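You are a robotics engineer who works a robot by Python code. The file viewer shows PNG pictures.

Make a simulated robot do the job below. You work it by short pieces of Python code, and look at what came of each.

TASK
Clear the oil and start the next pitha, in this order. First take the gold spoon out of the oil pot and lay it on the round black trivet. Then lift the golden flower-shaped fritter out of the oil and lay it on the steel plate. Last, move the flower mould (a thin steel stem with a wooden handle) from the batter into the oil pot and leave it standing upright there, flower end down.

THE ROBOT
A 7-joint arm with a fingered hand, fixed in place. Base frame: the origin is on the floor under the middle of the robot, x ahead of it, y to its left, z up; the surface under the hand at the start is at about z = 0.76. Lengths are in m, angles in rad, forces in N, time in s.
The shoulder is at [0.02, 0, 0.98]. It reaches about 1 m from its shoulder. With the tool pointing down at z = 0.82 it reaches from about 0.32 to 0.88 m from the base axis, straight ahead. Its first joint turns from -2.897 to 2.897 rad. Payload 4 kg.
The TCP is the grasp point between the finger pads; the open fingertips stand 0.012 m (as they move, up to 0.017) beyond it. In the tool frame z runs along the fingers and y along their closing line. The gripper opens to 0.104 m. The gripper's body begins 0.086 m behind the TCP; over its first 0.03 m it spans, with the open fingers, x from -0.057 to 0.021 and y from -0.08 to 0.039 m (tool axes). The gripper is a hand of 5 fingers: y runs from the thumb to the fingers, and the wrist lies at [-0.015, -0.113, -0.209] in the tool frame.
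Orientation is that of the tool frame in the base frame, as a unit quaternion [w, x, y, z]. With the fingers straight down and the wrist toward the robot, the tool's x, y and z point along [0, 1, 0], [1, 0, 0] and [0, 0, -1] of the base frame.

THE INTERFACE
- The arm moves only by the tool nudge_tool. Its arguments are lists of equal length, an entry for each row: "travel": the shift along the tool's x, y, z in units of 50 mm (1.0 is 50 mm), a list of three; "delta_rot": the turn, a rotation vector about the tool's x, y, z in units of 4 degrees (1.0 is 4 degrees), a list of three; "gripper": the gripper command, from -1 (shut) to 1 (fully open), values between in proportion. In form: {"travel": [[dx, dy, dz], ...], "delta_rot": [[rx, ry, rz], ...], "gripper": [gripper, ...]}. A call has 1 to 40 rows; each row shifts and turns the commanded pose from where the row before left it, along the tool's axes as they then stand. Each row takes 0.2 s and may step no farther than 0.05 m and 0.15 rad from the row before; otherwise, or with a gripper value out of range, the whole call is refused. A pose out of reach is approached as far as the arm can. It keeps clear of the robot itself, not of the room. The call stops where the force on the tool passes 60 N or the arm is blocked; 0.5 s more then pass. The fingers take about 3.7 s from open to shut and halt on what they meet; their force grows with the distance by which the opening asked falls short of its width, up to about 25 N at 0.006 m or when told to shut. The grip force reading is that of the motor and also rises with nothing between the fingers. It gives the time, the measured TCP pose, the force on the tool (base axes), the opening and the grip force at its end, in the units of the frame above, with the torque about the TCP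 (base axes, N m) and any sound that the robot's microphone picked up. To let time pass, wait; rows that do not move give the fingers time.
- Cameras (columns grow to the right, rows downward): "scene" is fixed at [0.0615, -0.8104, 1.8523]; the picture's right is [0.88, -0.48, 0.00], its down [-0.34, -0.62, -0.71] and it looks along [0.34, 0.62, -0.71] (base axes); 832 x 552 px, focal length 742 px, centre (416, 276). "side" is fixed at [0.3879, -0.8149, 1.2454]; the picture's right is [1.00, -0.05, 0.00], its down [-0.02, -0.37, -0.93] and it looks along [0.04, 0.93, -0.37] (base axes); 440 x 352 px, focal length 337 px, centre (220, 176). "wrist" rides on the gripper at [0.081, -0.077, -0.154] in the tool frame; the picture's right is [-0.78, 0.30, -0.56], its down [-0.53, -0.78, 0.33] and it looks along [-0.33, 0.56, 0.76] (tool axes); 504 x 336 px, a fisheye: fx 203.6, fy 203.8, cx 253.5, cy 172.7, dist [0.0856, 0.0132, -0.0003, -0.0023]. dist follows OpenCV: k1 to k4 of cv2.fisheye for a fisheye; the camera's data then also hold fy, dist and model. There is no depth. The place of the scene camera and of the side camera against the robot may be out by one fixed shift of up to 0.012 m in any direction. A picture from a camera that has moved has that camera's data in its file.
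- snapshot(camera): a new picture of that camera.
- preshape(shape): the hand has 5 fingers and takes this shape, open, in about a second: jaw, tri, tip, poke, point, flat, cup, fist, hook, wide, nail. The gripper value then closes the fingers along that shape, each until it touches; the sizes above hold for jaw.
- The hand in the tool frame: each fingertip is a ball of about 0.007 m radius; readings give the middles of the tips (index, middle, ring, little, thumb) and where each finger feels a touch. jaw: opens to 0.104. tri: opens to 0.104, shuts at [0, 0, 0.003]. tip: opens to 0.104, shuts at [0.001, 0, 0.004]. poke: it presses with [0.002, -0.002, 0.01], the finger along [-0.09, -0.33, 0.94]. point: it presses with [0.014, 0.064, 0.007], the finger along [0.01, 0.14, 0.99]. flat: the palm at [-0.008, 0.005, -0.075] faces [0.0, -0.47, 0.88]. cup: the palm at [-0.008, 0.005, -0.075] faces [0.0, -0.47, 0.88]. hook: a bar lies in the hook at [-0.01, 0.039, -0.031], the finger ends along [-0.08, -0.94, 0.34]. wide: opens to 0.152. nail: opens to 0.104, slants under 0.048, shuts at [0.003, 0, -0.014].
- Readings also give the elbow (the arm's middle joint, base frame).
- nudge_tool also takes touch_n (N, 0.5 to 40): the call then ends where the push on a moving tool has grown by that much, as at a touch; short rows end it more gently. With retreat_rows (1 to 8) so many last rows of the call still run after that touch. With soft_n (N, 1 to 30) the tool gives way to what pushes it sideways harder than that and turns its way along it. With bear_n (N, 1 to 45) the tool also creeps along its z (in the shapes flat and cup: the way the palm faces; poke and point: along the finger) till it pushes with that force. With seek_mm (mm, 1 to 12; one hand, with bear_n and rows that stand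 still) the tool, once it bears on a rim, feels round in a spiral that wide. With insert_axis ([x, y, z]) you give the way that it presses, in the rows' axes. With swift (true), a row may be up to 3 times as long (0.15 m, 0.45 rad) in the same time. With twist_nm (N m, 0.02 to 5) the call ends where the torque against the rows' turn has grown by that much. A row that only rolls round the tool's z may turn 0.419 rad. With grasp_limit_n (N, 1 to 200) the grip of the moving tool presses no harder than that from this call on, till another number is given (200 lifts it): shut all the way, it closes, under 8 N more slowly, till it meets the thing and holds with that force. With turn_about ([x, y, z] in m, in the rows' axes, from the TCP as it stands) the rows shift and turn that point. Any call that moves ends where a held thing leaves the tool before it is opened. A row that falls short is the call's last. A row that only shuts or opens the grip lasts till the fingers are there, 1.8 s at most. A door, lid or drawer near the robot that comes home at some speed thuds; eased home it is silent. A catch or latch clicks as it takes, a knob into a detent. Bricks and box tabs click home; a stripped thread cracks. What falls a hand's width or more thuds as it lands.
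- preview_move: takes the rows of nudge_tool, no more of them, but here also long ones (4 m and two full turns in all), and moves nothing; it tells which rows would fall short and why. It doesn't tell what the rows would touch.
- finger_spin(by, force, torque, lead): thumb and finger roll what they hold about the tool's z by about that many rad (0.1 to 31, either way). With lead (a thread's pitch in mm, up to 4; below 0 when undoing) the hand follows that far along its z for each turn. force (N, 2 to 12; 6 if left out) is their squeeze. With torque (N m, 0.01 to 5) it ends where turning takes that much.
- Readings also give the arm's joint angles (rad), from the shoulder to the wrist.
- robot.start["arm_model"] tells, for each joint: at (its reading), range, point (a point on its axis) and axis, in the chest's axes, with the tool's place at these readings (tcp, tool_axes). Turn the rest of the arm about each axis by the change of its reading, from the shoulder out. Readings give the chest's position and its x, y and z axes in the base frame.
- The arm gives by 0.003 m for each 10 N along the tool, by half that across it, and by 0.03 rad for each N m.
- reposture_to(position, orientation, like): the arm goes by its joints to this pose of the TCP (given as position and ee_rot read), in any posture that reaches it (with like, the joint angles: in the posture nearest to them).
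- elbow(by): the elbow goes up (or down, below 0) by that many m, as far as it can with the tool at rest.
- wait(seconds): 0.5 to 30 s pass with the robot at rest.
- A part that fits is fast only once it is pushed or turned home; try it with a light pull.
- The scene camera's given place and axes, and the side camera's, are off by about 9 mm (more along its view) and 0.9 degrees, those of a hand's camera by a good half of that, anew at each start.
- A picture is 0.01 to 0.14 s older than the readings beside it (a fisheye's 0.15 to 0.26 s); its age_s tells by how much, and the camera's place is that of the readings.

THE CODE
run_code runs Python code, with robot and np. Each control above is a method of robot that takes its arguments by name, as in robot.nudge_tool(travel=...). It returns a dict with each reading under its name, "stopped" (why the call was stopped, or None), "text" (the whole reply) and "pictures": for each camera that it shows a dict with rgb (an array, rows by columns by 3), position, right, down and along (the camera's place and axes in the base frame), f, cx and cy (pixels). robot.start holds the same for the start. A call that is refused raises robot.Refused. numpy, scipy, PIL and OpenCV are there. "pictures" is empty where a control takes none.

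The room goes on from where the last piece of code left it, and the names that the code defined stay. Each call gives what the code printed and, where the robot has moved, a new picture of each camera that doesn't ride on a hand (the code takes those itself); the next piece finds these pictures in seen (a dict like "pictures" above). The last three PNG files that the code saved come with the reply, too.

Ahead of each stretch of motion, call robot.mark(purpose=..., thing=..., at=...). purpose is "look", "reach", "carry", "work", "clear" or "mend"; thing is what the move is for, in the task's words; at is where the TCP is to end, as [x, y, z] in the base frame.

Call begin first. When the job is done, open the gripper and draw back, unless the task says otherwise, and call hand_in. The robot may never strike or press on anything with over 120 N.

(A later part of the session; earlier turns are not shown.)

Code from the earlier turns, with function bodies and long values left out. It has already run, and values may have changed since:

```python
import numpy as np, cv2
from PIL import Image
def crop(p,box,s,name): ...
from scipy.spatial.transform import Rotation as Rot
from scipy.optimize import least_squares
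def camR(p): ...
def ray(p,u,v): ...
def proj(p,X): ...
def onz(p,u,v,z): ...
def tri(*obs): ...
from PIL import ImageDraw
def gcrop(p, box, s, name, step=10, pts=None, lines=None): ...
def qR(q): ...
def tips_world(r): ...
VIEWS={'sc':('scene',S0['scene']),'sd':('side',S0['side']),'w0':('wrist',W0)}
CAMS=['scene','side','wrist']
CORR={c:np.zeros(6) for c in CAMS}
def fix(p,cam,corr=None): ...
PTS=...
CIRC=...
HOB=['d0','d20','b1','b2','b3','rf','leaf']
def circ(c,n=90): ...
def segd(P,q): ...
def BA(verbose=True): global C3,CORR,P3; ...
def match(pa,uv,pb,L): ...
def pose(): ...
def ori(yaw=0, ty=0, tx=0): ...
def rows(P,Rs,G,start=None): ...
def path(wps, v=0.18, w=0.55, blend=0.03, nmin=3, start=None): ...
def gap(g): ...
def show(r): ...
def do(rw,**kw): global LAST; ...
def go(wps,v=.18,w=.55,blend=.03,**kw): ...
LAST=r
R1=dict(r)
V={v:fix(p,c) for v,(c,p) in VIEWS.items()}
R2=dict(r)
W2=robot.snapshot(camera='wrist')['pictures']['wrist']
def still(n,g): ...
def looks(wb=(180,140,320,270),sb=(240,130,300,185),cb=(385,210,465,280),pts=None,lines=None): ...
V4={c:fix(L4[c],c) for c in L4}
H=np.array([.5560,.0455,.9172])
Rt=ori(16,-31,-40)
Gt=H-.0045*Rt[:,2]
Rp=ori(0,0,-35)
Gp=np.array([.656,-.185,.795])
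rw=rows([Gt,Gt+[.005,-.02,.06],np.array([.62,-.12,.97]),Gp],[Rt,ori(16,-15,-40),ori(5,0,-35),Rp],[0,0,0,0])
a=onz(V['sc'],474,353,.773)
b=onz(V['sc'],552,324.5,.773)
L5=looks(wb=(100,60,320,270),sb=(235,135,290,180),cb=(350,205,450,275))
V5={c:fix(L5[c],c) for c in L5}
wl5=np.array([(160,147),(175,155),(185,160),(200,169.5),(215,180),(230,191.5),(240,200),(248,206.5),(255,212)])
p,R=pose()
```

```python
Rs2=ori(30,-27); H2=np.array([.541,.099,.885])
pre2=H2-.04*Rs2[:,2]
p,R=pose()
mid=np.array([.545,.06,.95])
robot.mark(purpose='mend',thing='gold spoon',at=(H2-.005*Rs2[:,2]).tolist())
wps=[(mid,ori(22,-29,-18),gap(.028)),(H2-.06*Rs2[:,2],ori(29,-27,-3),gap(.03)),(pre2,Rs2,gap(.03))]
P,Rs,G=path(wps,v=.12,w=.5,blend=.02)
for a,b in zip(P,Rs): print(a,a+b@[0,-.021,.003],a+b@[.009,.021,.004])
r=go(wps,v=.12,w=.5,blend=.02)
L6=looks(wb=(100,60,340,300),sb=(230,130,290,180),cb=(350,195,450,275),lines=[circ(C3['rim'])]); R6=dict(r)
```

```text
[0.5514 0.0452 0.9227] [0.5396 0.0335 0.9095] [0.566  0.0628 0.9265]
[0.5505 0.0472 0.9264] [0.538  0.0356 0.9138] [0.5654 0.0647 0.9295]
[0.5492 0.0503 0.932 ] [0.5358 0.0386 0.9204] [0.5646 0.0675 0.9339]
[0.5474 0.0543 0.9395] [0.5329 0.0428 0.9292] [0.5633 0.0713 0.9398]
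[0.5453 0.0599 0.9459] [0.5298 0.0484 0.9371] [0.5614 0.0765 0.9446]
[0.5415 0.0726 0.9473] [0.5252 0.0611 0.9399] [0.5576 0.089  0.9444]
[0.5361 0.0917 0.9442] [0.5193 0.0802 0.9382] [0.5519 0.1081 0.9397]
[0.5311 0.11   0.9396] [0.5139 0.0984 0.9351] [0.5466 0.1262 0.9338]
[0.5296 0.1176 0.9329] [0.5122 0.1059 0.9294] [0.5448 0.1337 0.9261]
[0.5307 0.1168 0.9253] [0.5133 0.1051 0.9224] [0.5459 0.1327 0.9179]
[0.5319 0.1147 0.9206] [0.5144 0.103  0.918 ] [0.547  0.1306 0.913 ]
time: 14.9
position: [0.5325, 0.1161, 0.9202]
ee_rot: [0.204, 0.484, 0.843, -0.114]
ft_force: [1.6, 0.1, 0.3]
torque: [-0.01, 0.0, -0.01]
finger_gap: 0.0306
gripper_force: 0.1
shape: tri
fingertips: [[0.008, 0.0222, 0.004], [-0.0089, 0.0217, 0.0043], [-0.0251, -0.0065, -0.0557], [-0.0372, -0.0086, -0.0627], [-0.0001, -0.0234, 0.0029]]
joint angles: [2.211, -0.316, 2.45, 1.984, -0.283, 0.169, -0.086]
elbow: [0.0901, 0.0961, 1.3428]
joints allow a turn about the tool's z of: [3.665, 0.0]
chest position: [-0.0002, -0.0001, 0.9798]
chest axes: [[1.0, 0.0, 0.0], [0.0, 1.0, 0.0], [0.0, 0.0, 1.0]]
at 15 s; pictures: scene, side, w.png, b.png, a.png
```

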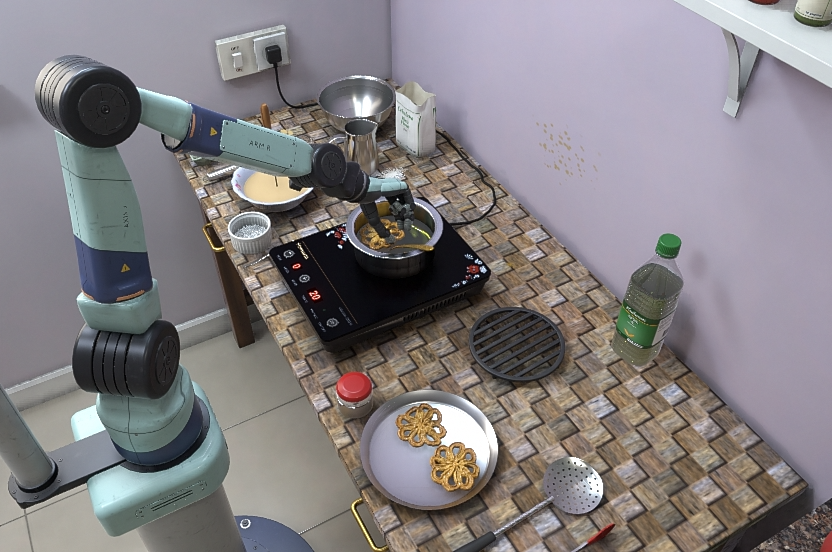

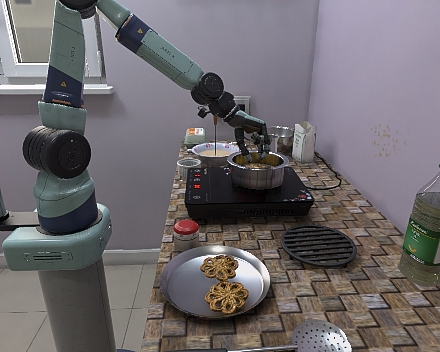

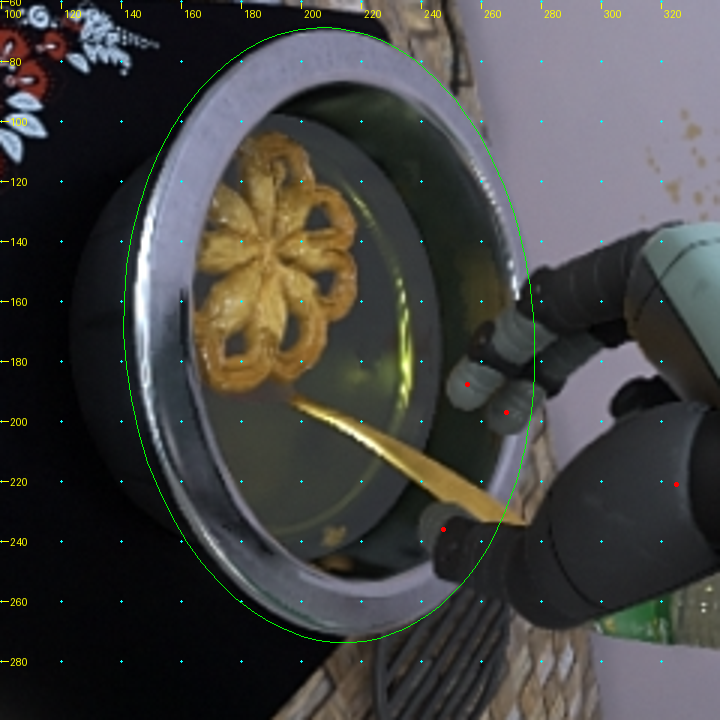

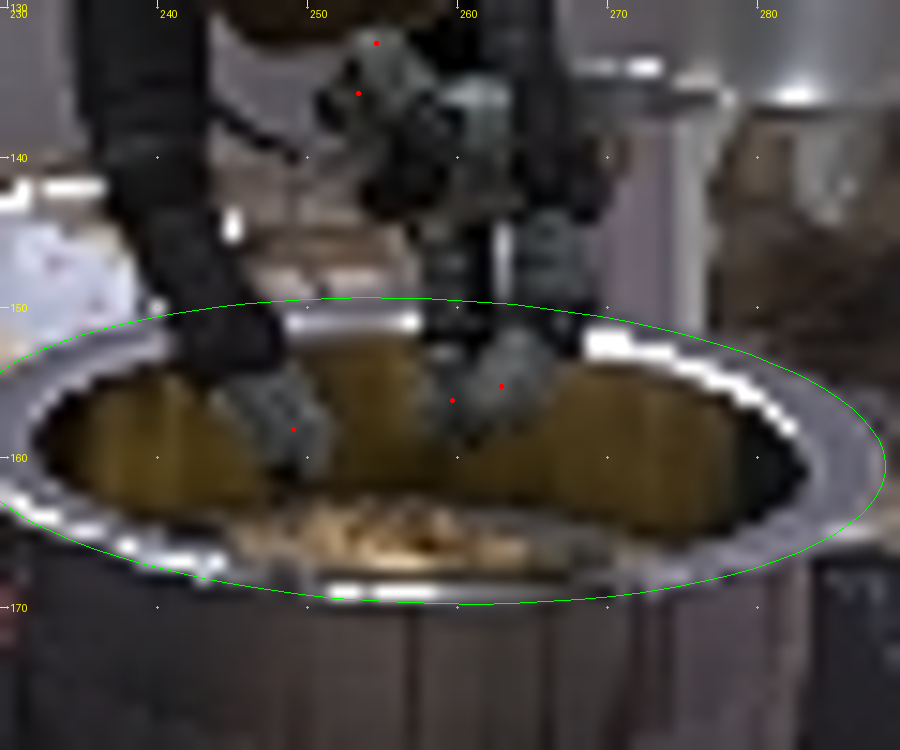

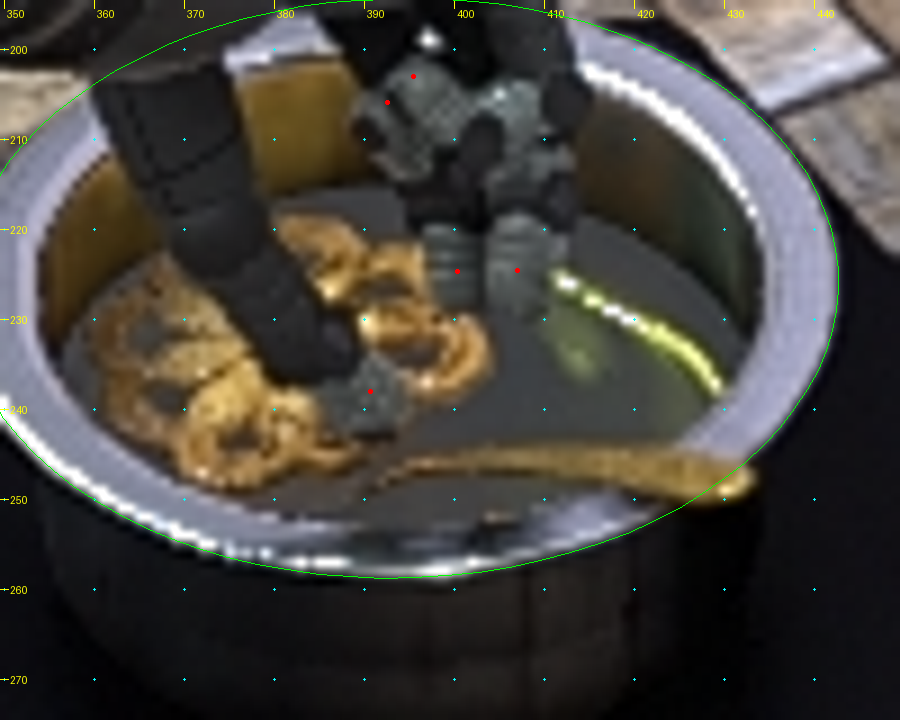

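```python
from scipy.ndimage import map_coordinates
def rim_edges(p,c,n=36,win=6):
    g=p['rgb'].astype(float).mean(2); Q=proj(p,circ(c,n))[:-1]; Q2=proj(p,circ([c[0],c[1],c[2],c[3]],n*20))[:-1]; cen=proj(p,c[:3])[0]; out=[]
    for i,q in enumerate(Q):
        t=Q2[(i*20+1)%len(Q2)]-Q2[i*20-1]; nn=np.array([t[1],-t[0]]); nn/=np.linalg.norm(nn)
        if nn@(q-cen)<0: nn=-nn
        s=np.arange(-win,win+.01,.25); X=q+s[:,None]*nn
        if X.min()<2 or X[:,0].max()>g.shape[1]-3 or X[:,1].max()>g.shape[0]-3 or np.hypot(*(q-[253.5,172.7]))>240: continue
        v=map_coordinates(g,[X[:,1],X[:,0]],order=1)
        if v[-4:].mean()>30 or v.max()<85: continue
        th=(v[-4:].mean()+min(v.max(),130))/2; k=np.where(v>th)[0].max()
        if k<3 or k>len(s)-5: continue
        out.append(tuple(X[k]+.125*nn))
    return out
VIEWS['w2']=('wrist',W2); VIEWS['w5']=('wrist',L5['wrist']); VIEWS['w6']=('wrist',L6['wrist'])
V={v:fix(p,c) for v,(c,p) in VIEWS.items()}
E={v:rim_edges(V[v],C3['rim']) for v in ['w1','w2','w6']}
ims=[]
for v in ['w1','w2','w6','w5']:
    im=Image.fromarray(V[v]['rgb']).crop((0,0,330,300)).resize((660,600),Image.BICUBIC); d=ImageDraw.Draw(im)
    for u,w_ in E.get(v,[]): d.ellipse([2*u-1,2*w_-1,2*u+3,2*w_+3],fill=(255,0,0))
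    for u,w_ in proj(V[v],np.array([P3[k] for k in HOB])): d.ellipse([2*u-1,2*w_-1,2*u+3,2*w_+3],fill=(0,255,0))
    ims.append(np.array(im))
Image.fromarray(np.vstack([np.hstack(ims[:2]),np.hstack(ims[2:])])).save('a.png')
gcrop(V['w6'],(180,170,290,280),9,'w.png')
gcrop(V['w6'],(60,50,300,336),4,'b.png',step=20,lines=[circ(C3[k]) for k in C3],pts=np.array(list(P3.values())))
```

```text
at 15 s; pictures: a.png, w.png, b.png
```

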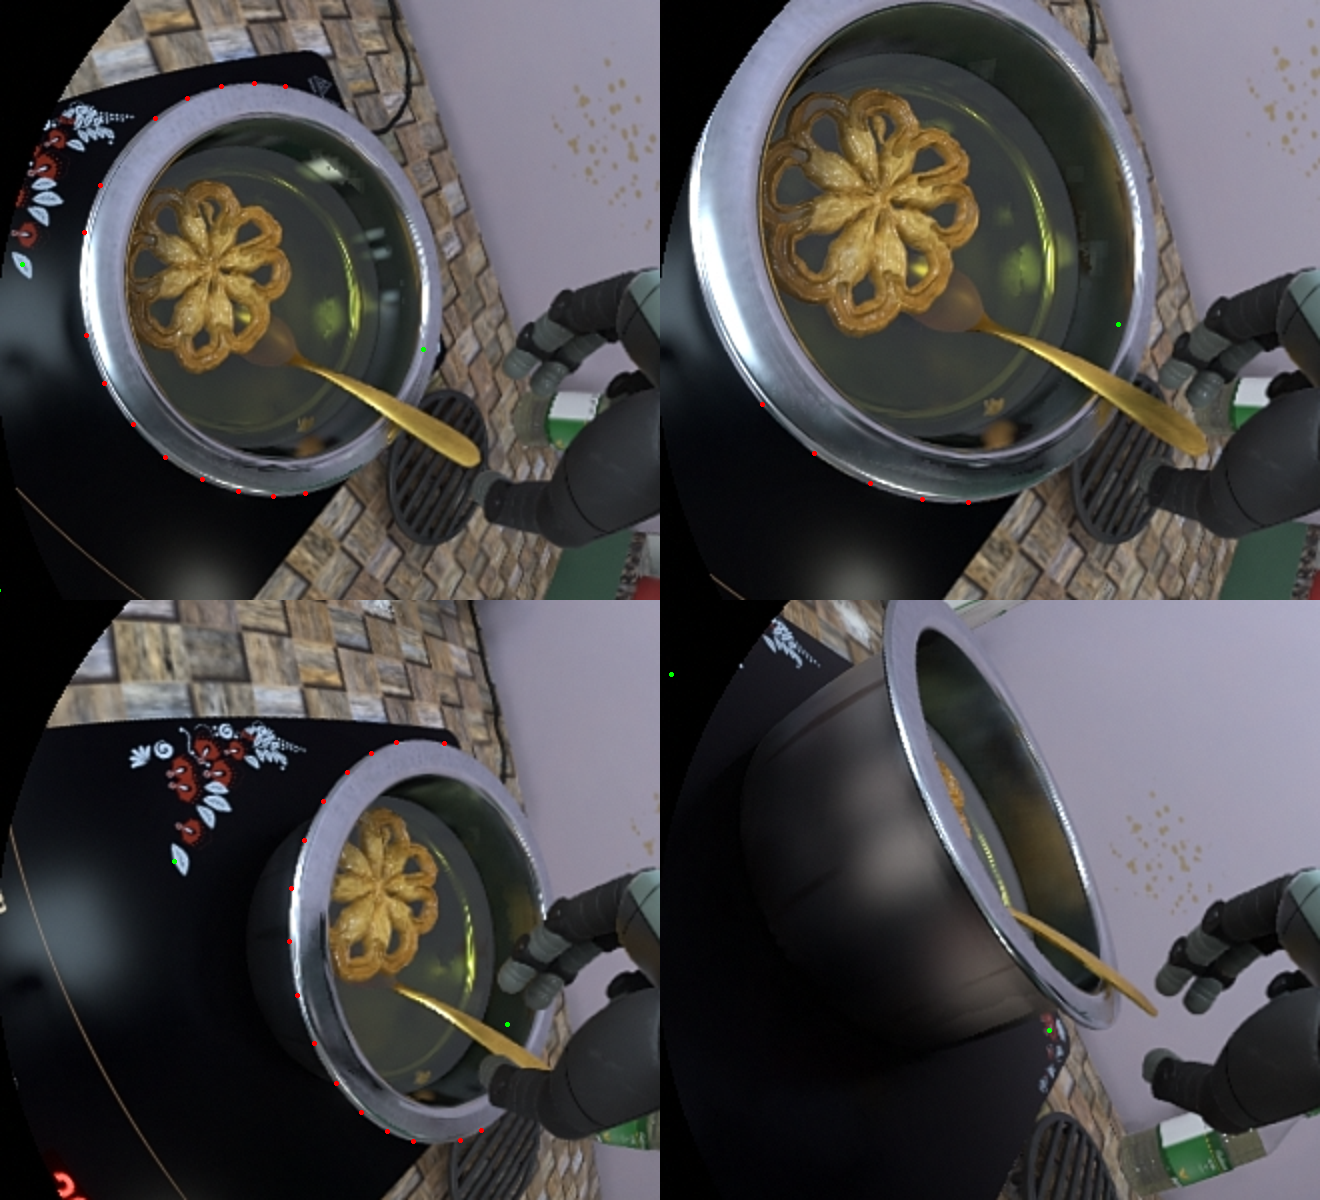

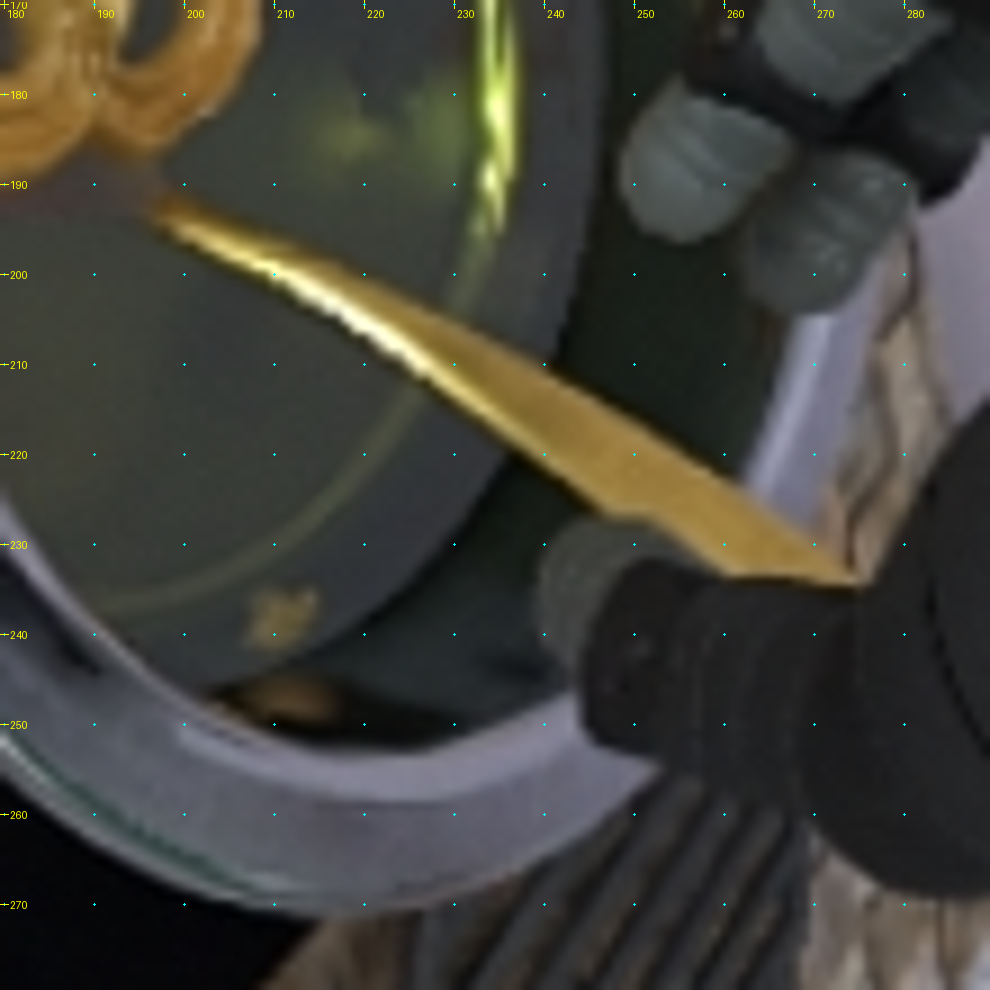

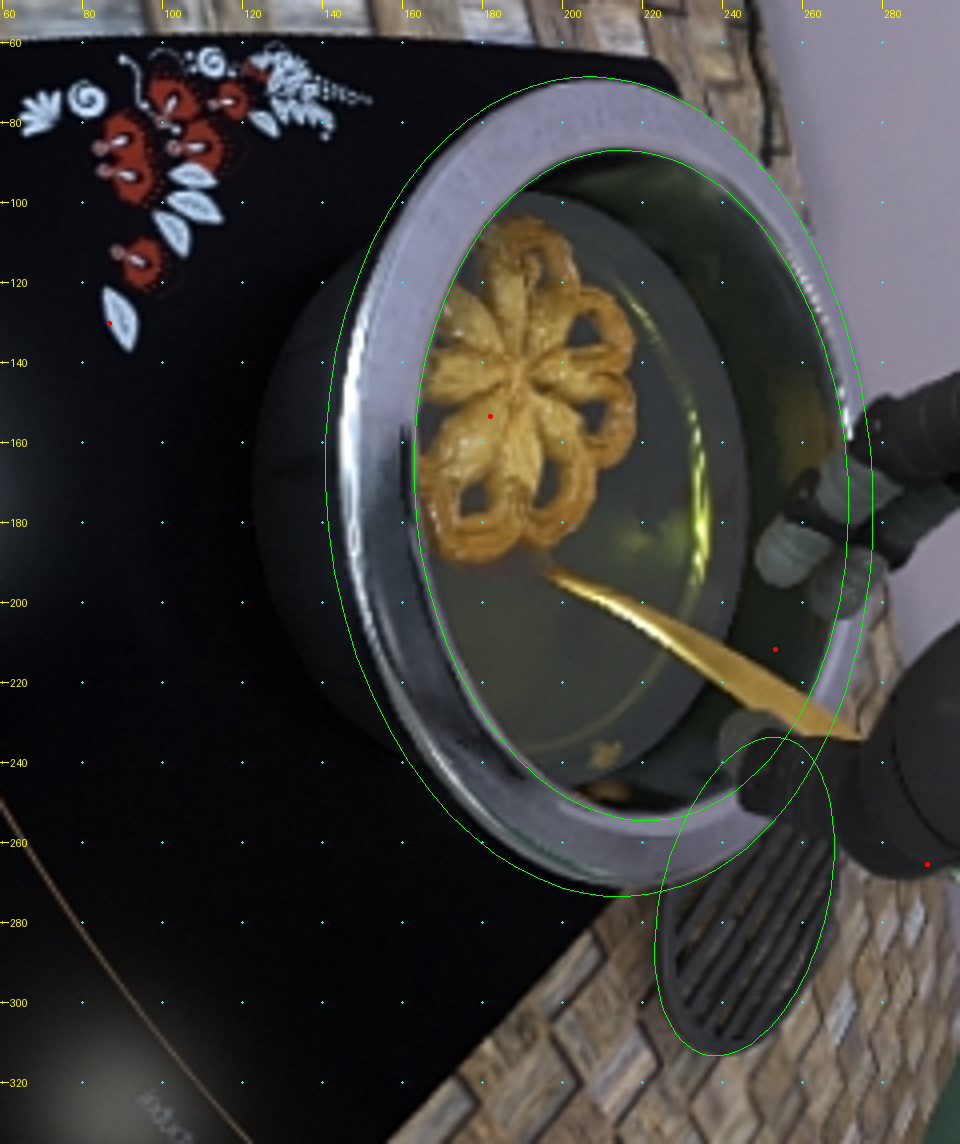

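```python
ST={'w0':robot.start,'w1':R1,'w2':R2,'w6':R6,'w5':dict(position=[0.5518,0.0442,0.9208],ee_rot=[0.399,0.474,0.777,0.11],fingertips=[[0.009,0.0195,0.0037],[-0.0093,0.0192,0.0033],[-0.0251,-0.0065,-0.0557],[-0.0372,-0.0086,-0.0627],[-0.0008,-0.0186,0.0033]])}
TIPS=[('w0','sc',4,(212,77.3)),('w0','sd',4,(173.8,49.5)),('w0','w0',0,(268,161.5)),('w0','w0',1,(279.5,169.5)),
('w1','w1',0,(257.5,181.8)),('w1','w1',1,(271.8,190.8)),('w1','sd',4,(255.2,145.2)),('w1','sd',1,(276.8,142.6)),('w1','sc',4,(405.5,229.5)),('w1','sc',1,(433.3,214.2)),
('w2','w2',0,(255.7,187)),('w2','w2',1,(270,196.3)),('w2','sc',1,(438.6,243)),('w2','sc',4,(416.5,254)),('w2','sd',1,(276.3,163)),('w2','sd',4,(259.3,165)),
('w5','w5',0,(253.7,190.5)),('w5','w5',1,(268,199.7)),('w5','sc',4,(422.5,260)),('w5','sc',1,(432,241)),('w5','sd',4,(262.7,170)),('w5','sd',1,(272.3,159.7)),
('w6','w6',0,(255.2,189.3)),('w6','w6',1,(269,197.7)),('w6','sc',1,(407.2,225.5)),('w6','sc',4,(390.5,239)),('w6','sd',1,(262.8,155.8)),('w6','sd',4,(249,158.6))]
PTS['leaf']['w6']=(89.7,129.2); PTS['rf']['w5']=(195,214)
PTS['spend']['w2']=(271,224.3); PTS['frit']['w2']=(110,99.5)
PTS['spend2']={'sc':(432.6,247.5),'w5':(247.2,205.8)}
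PTS['rfl']={'w1':(12,116.3),'w6':(93.5,114.5)}; PTS['sl']={'w1':(37.5,72),'w6':(125.7,80.3)}; PTS['dt']={'w1':(65.5,58),'w6':(151.7,74.3),'w5':(78.7,32)}
CIRC['rim']['w6']=E['w6']+[(216,271.2),(240,264)]
CIRC['rim']['w2']=E['w2']+[(250.3,120),(15,95),(244,173)]
CIRC['rim']['w5']=[(117.5,60),(199,204),(218,214.3),(229.3,197),(222.5,152),(160,155.5)]
CIRC['triv']['w6']=[(224.7,287),(240,313.5)]; CIRC['triv']['w2']=[(205.7,234),(235,185.7)]; CIRC['triv']['w5']=[(199,255.5)]
def BA2():
    global CORR,P3,C3,ERR
    names=list(PTS); cn=list(CIRC); sn=list(ST)
    x0=np.concatenate([CORR[c] for c in CAMS]+[P3[n] if n in P3 else tri(*[(fix(VIEWS[v][1],VIEWS[v][0]),*uv) for v,uv in PTS[n].items()])[0] for n in names]+[C3[c] for c in cn]+[np.zeros(6*len(sn))])
    def un(x):
        corr={c:x[6*i:6*i+6] for i,c in enumerate(CAMS)}
        P={n:x[18+3*i:21+3*i] for i,n in enumerate(names)}; o=18+3*len(names)
        C={n:x[o+4*i:o+4*i+4] for i,n in enumerate(cn)}; o+=4*len(cn)
        return corr,P,C,{n:x[o+6*i:o+6*i+6] for i,n in enumerate(sn)}
    def res(x):
        corr,P,C,Er=un(x); V=views(corr,Er); r=[]
        for c in CAMS:
            s=(.004,.006) if c=='wrist' else (.009,.010)
            r+=list(corr[c][:3]/s[0])+list(corr[c][3:]/s[1])
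        for n in sn: r+=list(Er[n][:3]/.001)+list(Er[n][3:]/.004)
        for n in names:
            for v,uv in PTS[n].items(): r+=list((proj(V[v],P[n])[0]-uv)/.6)
        for s_,v,i,uv in TIPS: r+=list((proj(V[v],tr(s_,Er,tips_world(ST[s_])[i]))[0]-uv)/.8)
        for n in cn:
            for v,l in CIRC[n].items():
                Q=proj(V[v],circ(C[n],180)); r+=[segd(Q,np.array(q))/(.6 if v in('sc','sd','w0') else 1.) for q in l]
        z=np.array([P[n][2] for n in HOB+['rfl','sl','dt']]); r+=list((z-z.mean())/.0005)
        r.append((C['rim'][2]-C['rimin'][2])/.002); r+=list((C['rim'][:2]-C['rimin'][:2])/.0005)
        return np.array(r)
    s=least_squares(res,x0,loss='soft_l1',x_scale=0.01,max_nfev=25)
    CORR,P3,C3,ERR=un(s.x)
    print('rms',np.sqrt((s.fun**2).mean()),'max',abs(s.fun).max())
    for D in (CORR,ERR,P3,C3):
        for k in D: print(k,D[k].round(4))
def tr(s,Er,X):
    c=np.array(ST[s]['position']); return c+Er[s][:3]+Rot.from_rotvec(Er[s][3:]).apply(np.array(X)-c)
def views(corr,Er):
    V={}
    for v,(c,p) in VIEWS.items():
        q=fix(p,c,corr)
        if v in Er:
            q['position']=tr(v,Er,q['position']); Q=Rot.from_rotvec(Er[v][3:]).as_matrix()
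            for k in ('right','down','along'): q[k]=Q@q[k]
        V[v]=q
    return V
BA2(); V=views(CORR,ERR)
p,R=pose(); pt=p+ERR['w6'][:3]; Rt_=Rot.from_rotvec(ERR['w6'][3:]).as_matrix()@R
wl6=np.array([(190,190.5),(198,193.6),(210,198.7),(220,203.6),(230,209.6),(240,216.2),(250,222.6),(260,229),(275,239),(290,249)])
for uv in [(391,248.8),(395,246.7),(400,245.7),(405,245.5),(410,245.7),(415,246),(420,246.4),(425,247)]:
    X,e,q=match(V['sc'],uv,V['w6'],wl6); print(uv,X,q,'tool',Rt_.T@(X-pt),proj(V['w5'],X),np.linalg.norm(X-P3['spend2']))
for uv in wl6[1:8]:
    X,e,q=match(V['w6'],uv,V['w5'],wl5); print(uv,X,e,q,'tool',Rt_.T@(X-pt),proj(V['sc'],X),np.linalg.norm(X-P3['spend2']))
```

```text
rms 0.5197646352069131 max 3.3503862239504656
scene [ 0.0005  0.0071  0.0003 -0.001   0.0014  0.0011]
side [-0.0058  0.0068  0.0015 -0.0099  0.0023  0.0009]
wrist [-0.0043 -0.0011  0.0047 -0.0058 -0.0028 -0.0091]
w0 [ 0.0001 -0.0002  0.0001 -0.0023  0.0004  0.001 ]
w1 [ 0.0005  0.0001  0.0002 -0.0006 -0.0016 -0.0011]
w2 [ 0.0009  0.0003  0.0005 -0.0005  0.0007 -0.0004]
w6 [-0.0014 -0.     -0.0001  0.0004  0.0001  0.0015]
w5 [-0.0004 -0.0001 -0.0006  0.0007  0.0027 -0.0003]
stem [0.4279 0.5086 0.794 ]
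hbot [0.4287 0.5092 0.9235]
htop [0.4297 0.5101 1.0056]
d0 [0.3583 0.2141 0.8251]
d20 [0.3583 0.1242 0.8251]
b1 [0.358  0.2543 0.8251]
b2 [0.358  0.1738 0.8251]
b3 [0.3586 0.0453 0.8251]
rf [0.6588 0.0373 0.825 ]
leaf [0.4576 0.2246 0.8249]
lid [ 0.3354 -0.0962  0.8193]
f1 [ 0.412  -0.1944  0.7705]
f2 [ 0.4223 -0.288   0.7705]
fl1 [0.3995 0.5893 0.8129]
fl2 [0.4827 0.5765 0.8096]
fl3 [0.5115 0.4951 0.8142]
fl4 [0.3453 0.5259 0.814 ]
frit [0.523  0.1799 0.8592]
spend [0.5601 0.0276 0.9288]
spend2 [0.5711 0.0474 0.9122]
rfl [0.4648 0.236  0.825 ]
sl [0.5039 0.2635 0.8251]
dt [0.536  0.2681 0.825 ]
rim [0.5456 0.1531 0.8988 0.094 ]
rimin [0.5456 0.153  0.8977 0.0778]
triv [ 0.6562 -0.1245  0.7736  0.0897]
plate [ 0.4002 -0.242   0.7801  0.1137]
(391, 248.8) [0.5277 0.1332 0.8599] [201.7895 195.2105] tool [0.0421 0.0054 0.0462] [[144.3935 145.432 ]] 0.10941675204521943
(395, 246.7) [0.5323 0.1249 0.8702] [214.2105 200.7632] tool [0.0289 0.0052 0.0413] [[161.6823 149.9115]] 0.09626904034711382
(400, 245.7) [0.5379 0.1143 0.879 ] [226.8421 207.7053] tool [0.0143 0.0047 0.0389] [[178.6488 157.6059]] 0.08168866905982412
(405, 245.5) [0.5431 0.1037 0.8857] [237.3684 214.4632] tool [0.0007 0.0039 0.0383] [[192.656 165.948]] 0.06819020273515701
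(410, 245.7) [0.5486 0.0937 0.8909] [246.3158 220.2421] tool [-0.0118  0.0036  0.0388] [[204.2851 173.7835]] 0.055665814060654475
(415, 246) [0.5541 0.0842 0.8953] [254.2105 225.2947] tool [-0.0236  0.0035  0.0399] [[214.2445 180.9281]] 0.04387481948762769
(420, 246.4) [0.5595 0.0746 0.8996] [261.5789 230.0526] tool [-0.0354  0.0033  0.0411] [[223.5492 187.7571]] 0.0321000524911779
(425, 247) [0.5647 0.0647 0.9039] [268.6842 234.7895] tool [-0.0473  0.0028  0.0423] [[232.3961 194.4589]] 0.020186777707149803
[198.  193.6] [0.524  0.1324 0.8674] 0.0079 [160. 147.] tool [0.0397 0.0018 0.0389] [[389.4043 246.8666]] 0.10696357267614924
[210.  198.7] [0.5292 0.1281 0.8699] 0.0014 [160. 147.] tool [0.0329 0.0041 0.0396] [[392.7821 246.3607]] 0.1002440115844911
[220.  203.6] [0.5341 0.121  0.875 ] 0.0001 [169.4737 152.0526] tool [0.0229 0.0048 0.039 ] [[396.688  245.7795]] 0.09034402626291992
[230.  209.6] [0.5386 0.1119 0.8817] 0.0001 [182.8947 158.9474] tool [0.0109 0.0041 0.0376] [[400.9237 245.2697]] 0.07835689990546363
[240.  216.2] [0.5435 0.1017 0.8881] 0.0002 [196.0526 167.    ] tool [-0.0021  0.0032  0.037 ] [[405.6735 245.1443]] 0.06546055319633963
[250.  222.6] [0.5499 0.0901 0.8939] 0.0001 [209.4737 176.1316] tool [-0.0165  0.0029  0.0379] [[411.5385 245.4308]] 0.051018868592313034
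[260. 229.] [0.5571 0.0775 0.8996] 0.0001 [222.1053 185.4474] tool [-0.032   0.0027  0.0394] [[418.1109 245.9373]] 0.03546167141464277
at 15 s; pictures: none, as the robot has not moved
```

```python
p,R=pose()
G2=p+R@[.005,.004,.0328]; Rg=R@Rot.from_euler('z',2.5,degrees=True).as_matrix()
robot.mark(purpose='reach',thing='gold spoon',at=G2.tolist())
r=go([(G2,Rg,gap(.021))],v=.06)
SP2=np.array([[0.5341,0.121,0.8748],[0.5386,0.1122,0.881],[0.5437,0.102,0.8874],[0.5501,0.0903,0.8933],[0.5573,0.0777,0.899]])
p,R=pose(); print(G2,p); print((SP2-p-ERR['w6'][:3])@R)
L7=looks(wb=(190,160,300,260),sb=(240,145,285,180),cb=(375,220,440,265),lines=[np.array([p+R@[x,0,.005] for x in (-.02,0,.02)])]); R7=dict(r)
```

```text
time: 16.4
position: [0.541, 0.1081, 0.8885]
ee_rot: [0.205, 0.504, 0.832, -0.111]
ft_force: [-0.3, 0.3, -0.4]
torque: [-0.02, -0.02, -0.03]
finger_gap: 0.0207
gripper_force: 0.1
shape: tri
fingertips: [[0.0087, 0.0165, 0.0034], [-0.0083, 0.0172, 0.0038], [-0.0244, -0.0065, -0.0559], [-0.0356, -0.0084, -0.0623], [0.0006, -0.0175, 0.0021]]
joint angles: [2.229, -0.412, 2.436, 1.995, -0.246, 0.073, -0.051]
elbow: [0.1134, 0.1221, 1.3292]
joints allow a turn about the tool's z of: [3.665, 0.0]
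chest position: [-0.0002, -0.0001, 0.9798]
chest axes: [[1.0, 0.0, 0.0], [0.0, 1.0, 0.0], [0.0, 0.0, 1.0]]
[0.5414 0.1092 0.8887] [0.541  0.1081 0.8885]
[[ 0.0187  0.0009  0.0058]
 [ 0.007   0.0008  0.0048]
 [-0.006   0.0007  0.0042]
 [-0.0206  0.001   0.005 ]
 [-0.0361  0.0016  0.0065]]
at 16 s; pictures: scene, side, w.png, b.png, a.png
```

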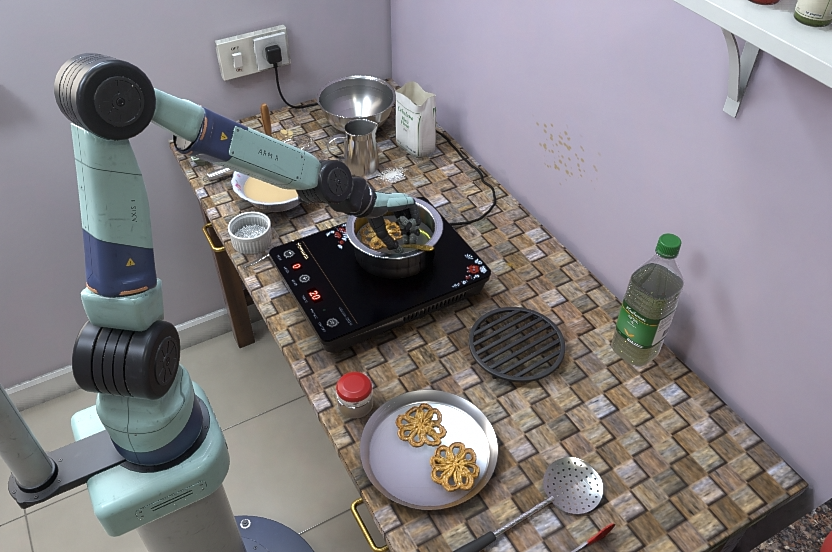

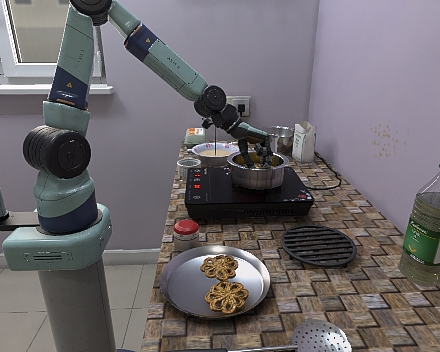

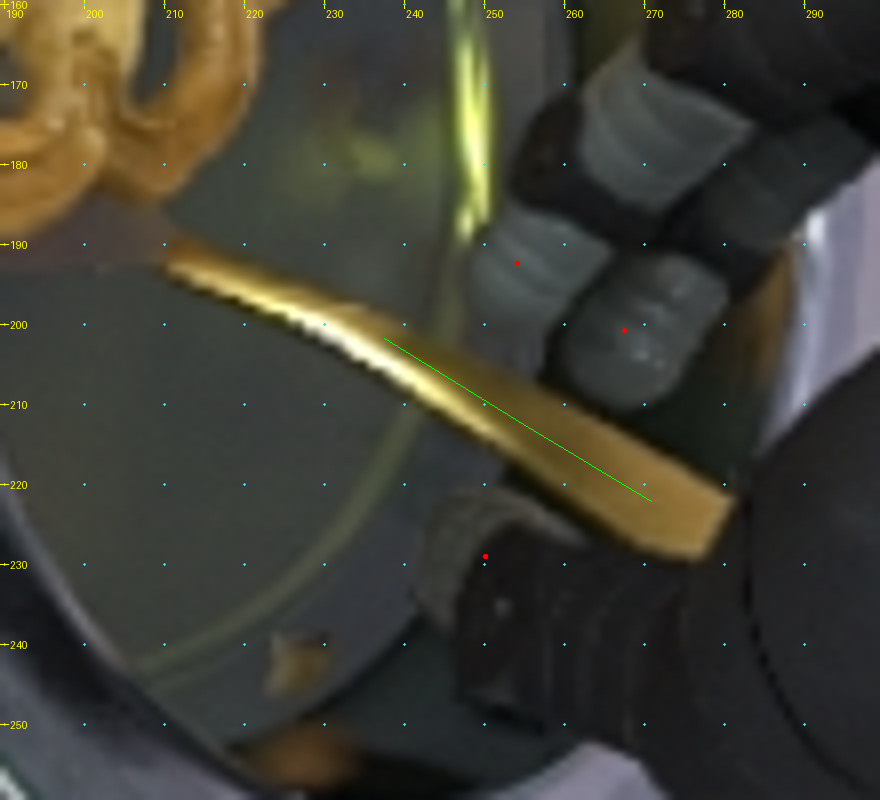

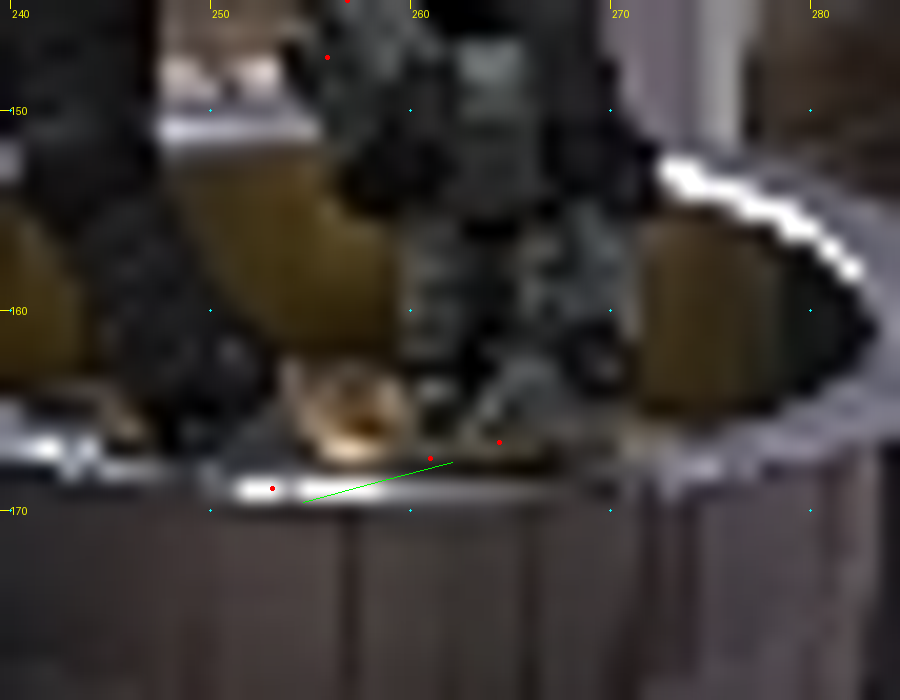

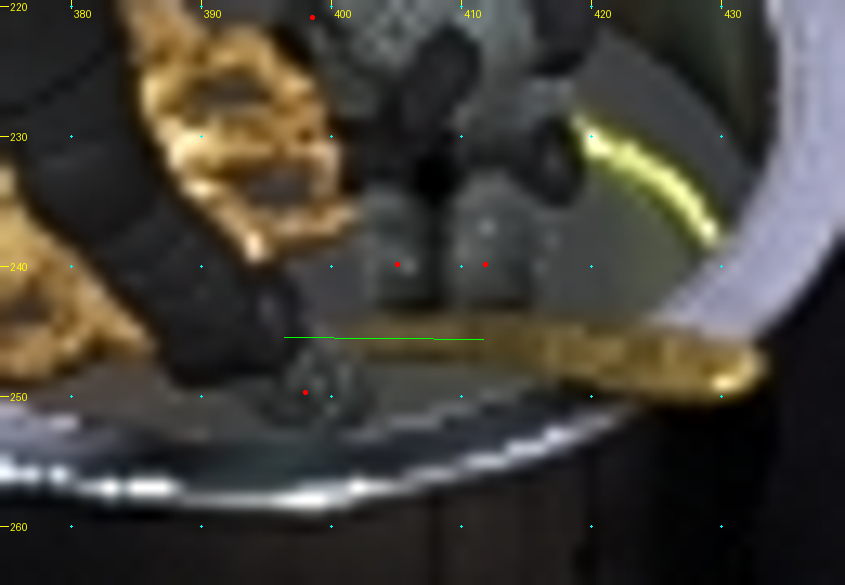

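```python
r=do(still(2,-1),grasp_limit_n=4)
p,R=pose()
L8=looks(wb=(190,160,300,260),sb=(240,145,285,180),cb=(375,220,440,265),lines=[np.array([p+R@[x,0,.005] for x in (-.02,0,.02)])]); R8=dict(r)
```

```text
time: 18.1
position: [0.5408, 0.1081, 0.8884]
ee_rot: [0.205, 0.504, 0.832, -0.111]
ft_force: [0.6, 0.4, 1.1]
mean force: [0.01, -0.13, 0.19]
torque: [0.01, 0.02, -0.01]
finger_gap: 0.0057
gripper_force: 4.1
shape: tri
fingertips: [[0.0085, 0.0084, 0.0038], [-0.0087, 0.0095, 0.0048], [-0.0248, -0.0071, -0.0617], [-0.0371, -0.0067, -0.0676], [-0.0001, -0.012, 0.0034]]
touch: [[0.0081, 0.0026, 0.004], [-0.0091, 0.0038, 0.0029], -, -, [0.0, -0.006, 0.0038]]
joint angles: [2.229, -0.412, 2.435, 1.997, -0.246, 0.072, -0.051]
elbow: [0.1134, 0.1221, 1.3292]
joints allow a turn about the tool's z of: [3.665, 0.0]
chest position: [-0.0002, -0.0001, 0.9798]
chest axes: [[1.0, 0.0, 0.0], [0.0, 1.0, 0.0], [0.0, 0.0, 1.0]]
at 18 s; pictures: scene, side, w.png, b.png, a.png
```

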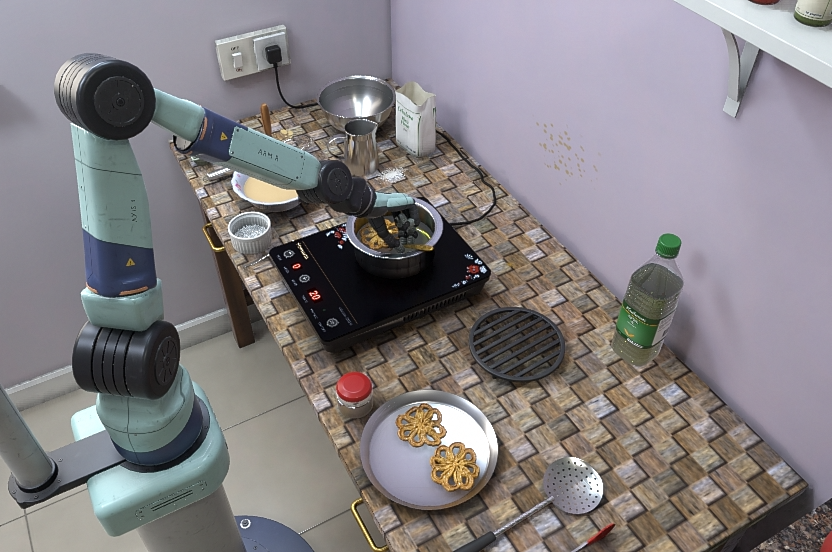

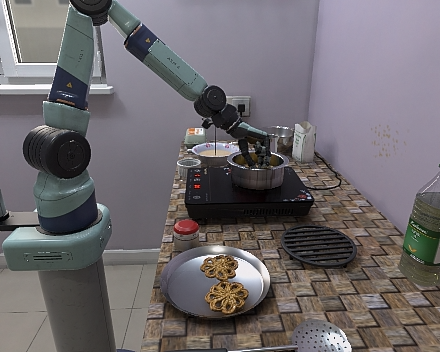

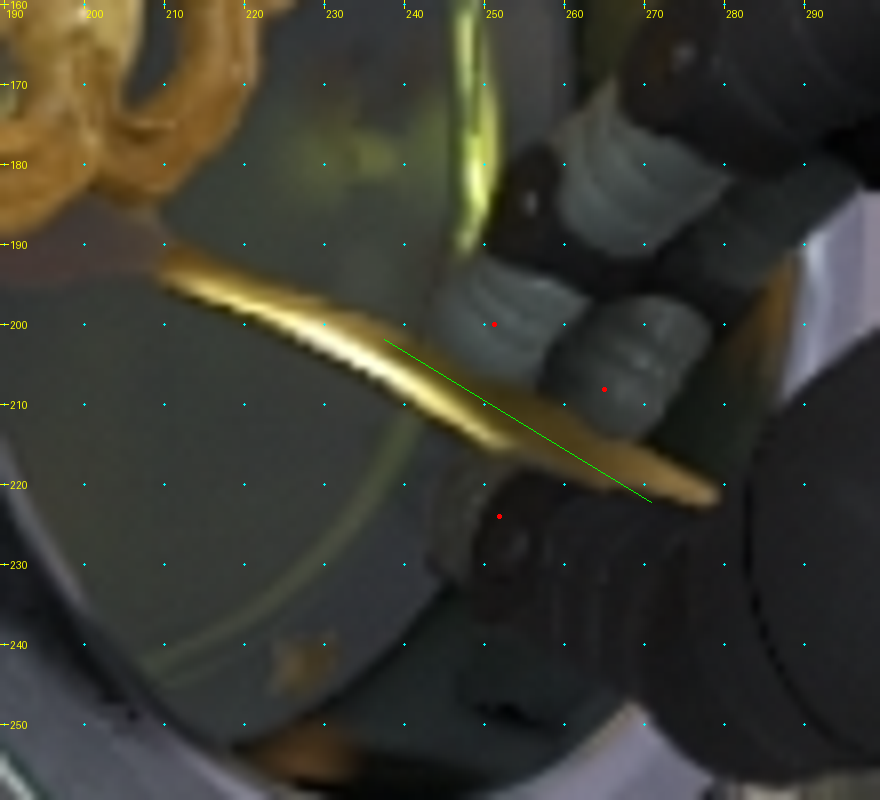

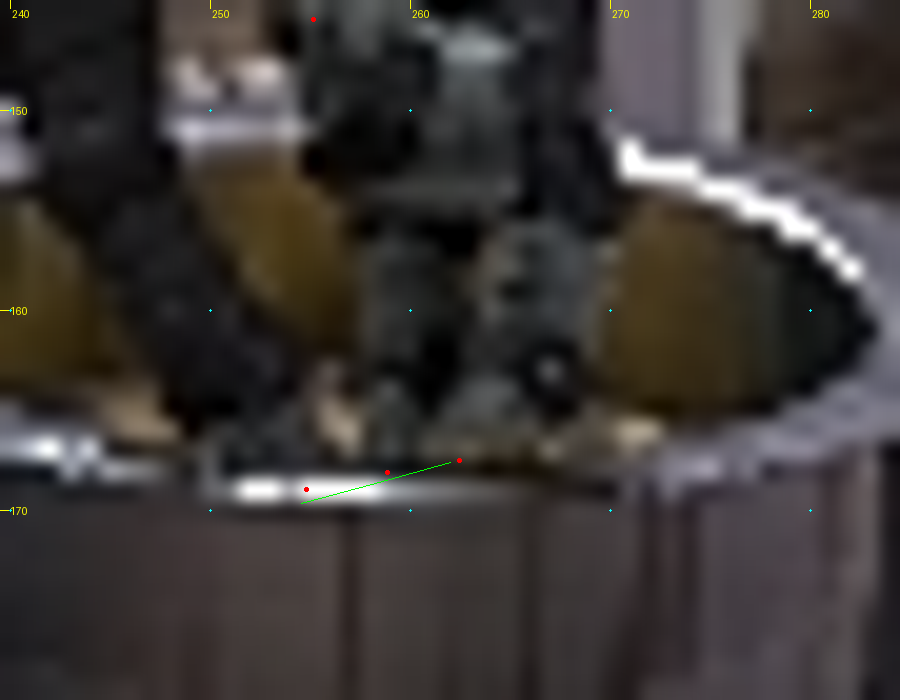

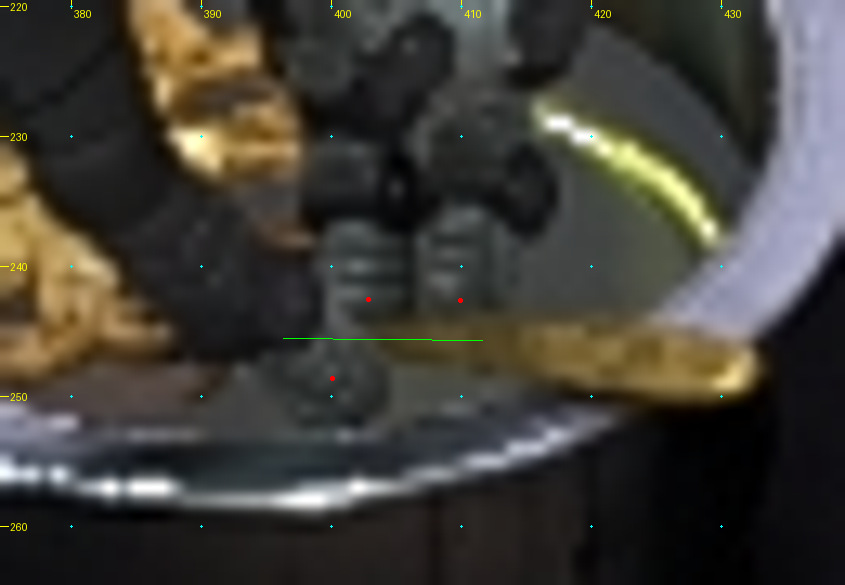

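```python
p,R=pose()
al=np.array([-.537,.843,0]); nn=np.array([.843,.537,0]); up=np.array([0,0,1.])
robot.mark(purpose='carry',thing='gold spoon',at=[.656,-.135,.793])
wps=[(p-.010*al-.008*nn+.012*up,R,-1),(p-.022*al-.016*nn+.036*up,R,-1),(p-.024*al-.012*nn+.095*up,ori(26,-20),-1)]
r=go(wps,v=.06,w=.3,blend=.01)
p,R=pose()
L9=looks(wb=(130,120,330,280),sb=(225,115,295,180),cb=(345,180,455,270)); R9=dict(r)
```

```text
time: 20.0
position: [0.5403, 0.0811, 0.9449]
ee_rot: [0.187, 0.511, 0.833, -0.103]
ft_force: [-0.7, -1.1, -0.1]
torque: [0.0, -0.01, 0.0]
finger_gap: 0.0001
gripper_force: 4.2
shape: tri
fingertips: [[0.008, 0.0041, 0.0036], [-0.0088, 0.0048, 0.0023], [-0.0251, -0.0066, -0.0559], [-0.0372, -0.0089, -0.0622], [0.0, -0.0058, 0.0027]]
joint angles: [2.327, -0.26, 2.487, 1.957, -0.124, 0.222, -0.269]
elbow: [0.0859, 0.0707, 1.3485]
joints allow a turn about the tool's z of: [3.665, 0.0]
chest position: [-0.0002, -0.0001, 0.9798]
chest axes: [[1.0, 0.0, 0.0], [0.0, 1.0, 0.0], [0.0, 0.0, 1.0]]
stopped in row 8: the held thing left the tool; the commanded pose is now the measured one
at 20 s; pictures: scene, side, w.png, b.png, a.png
```

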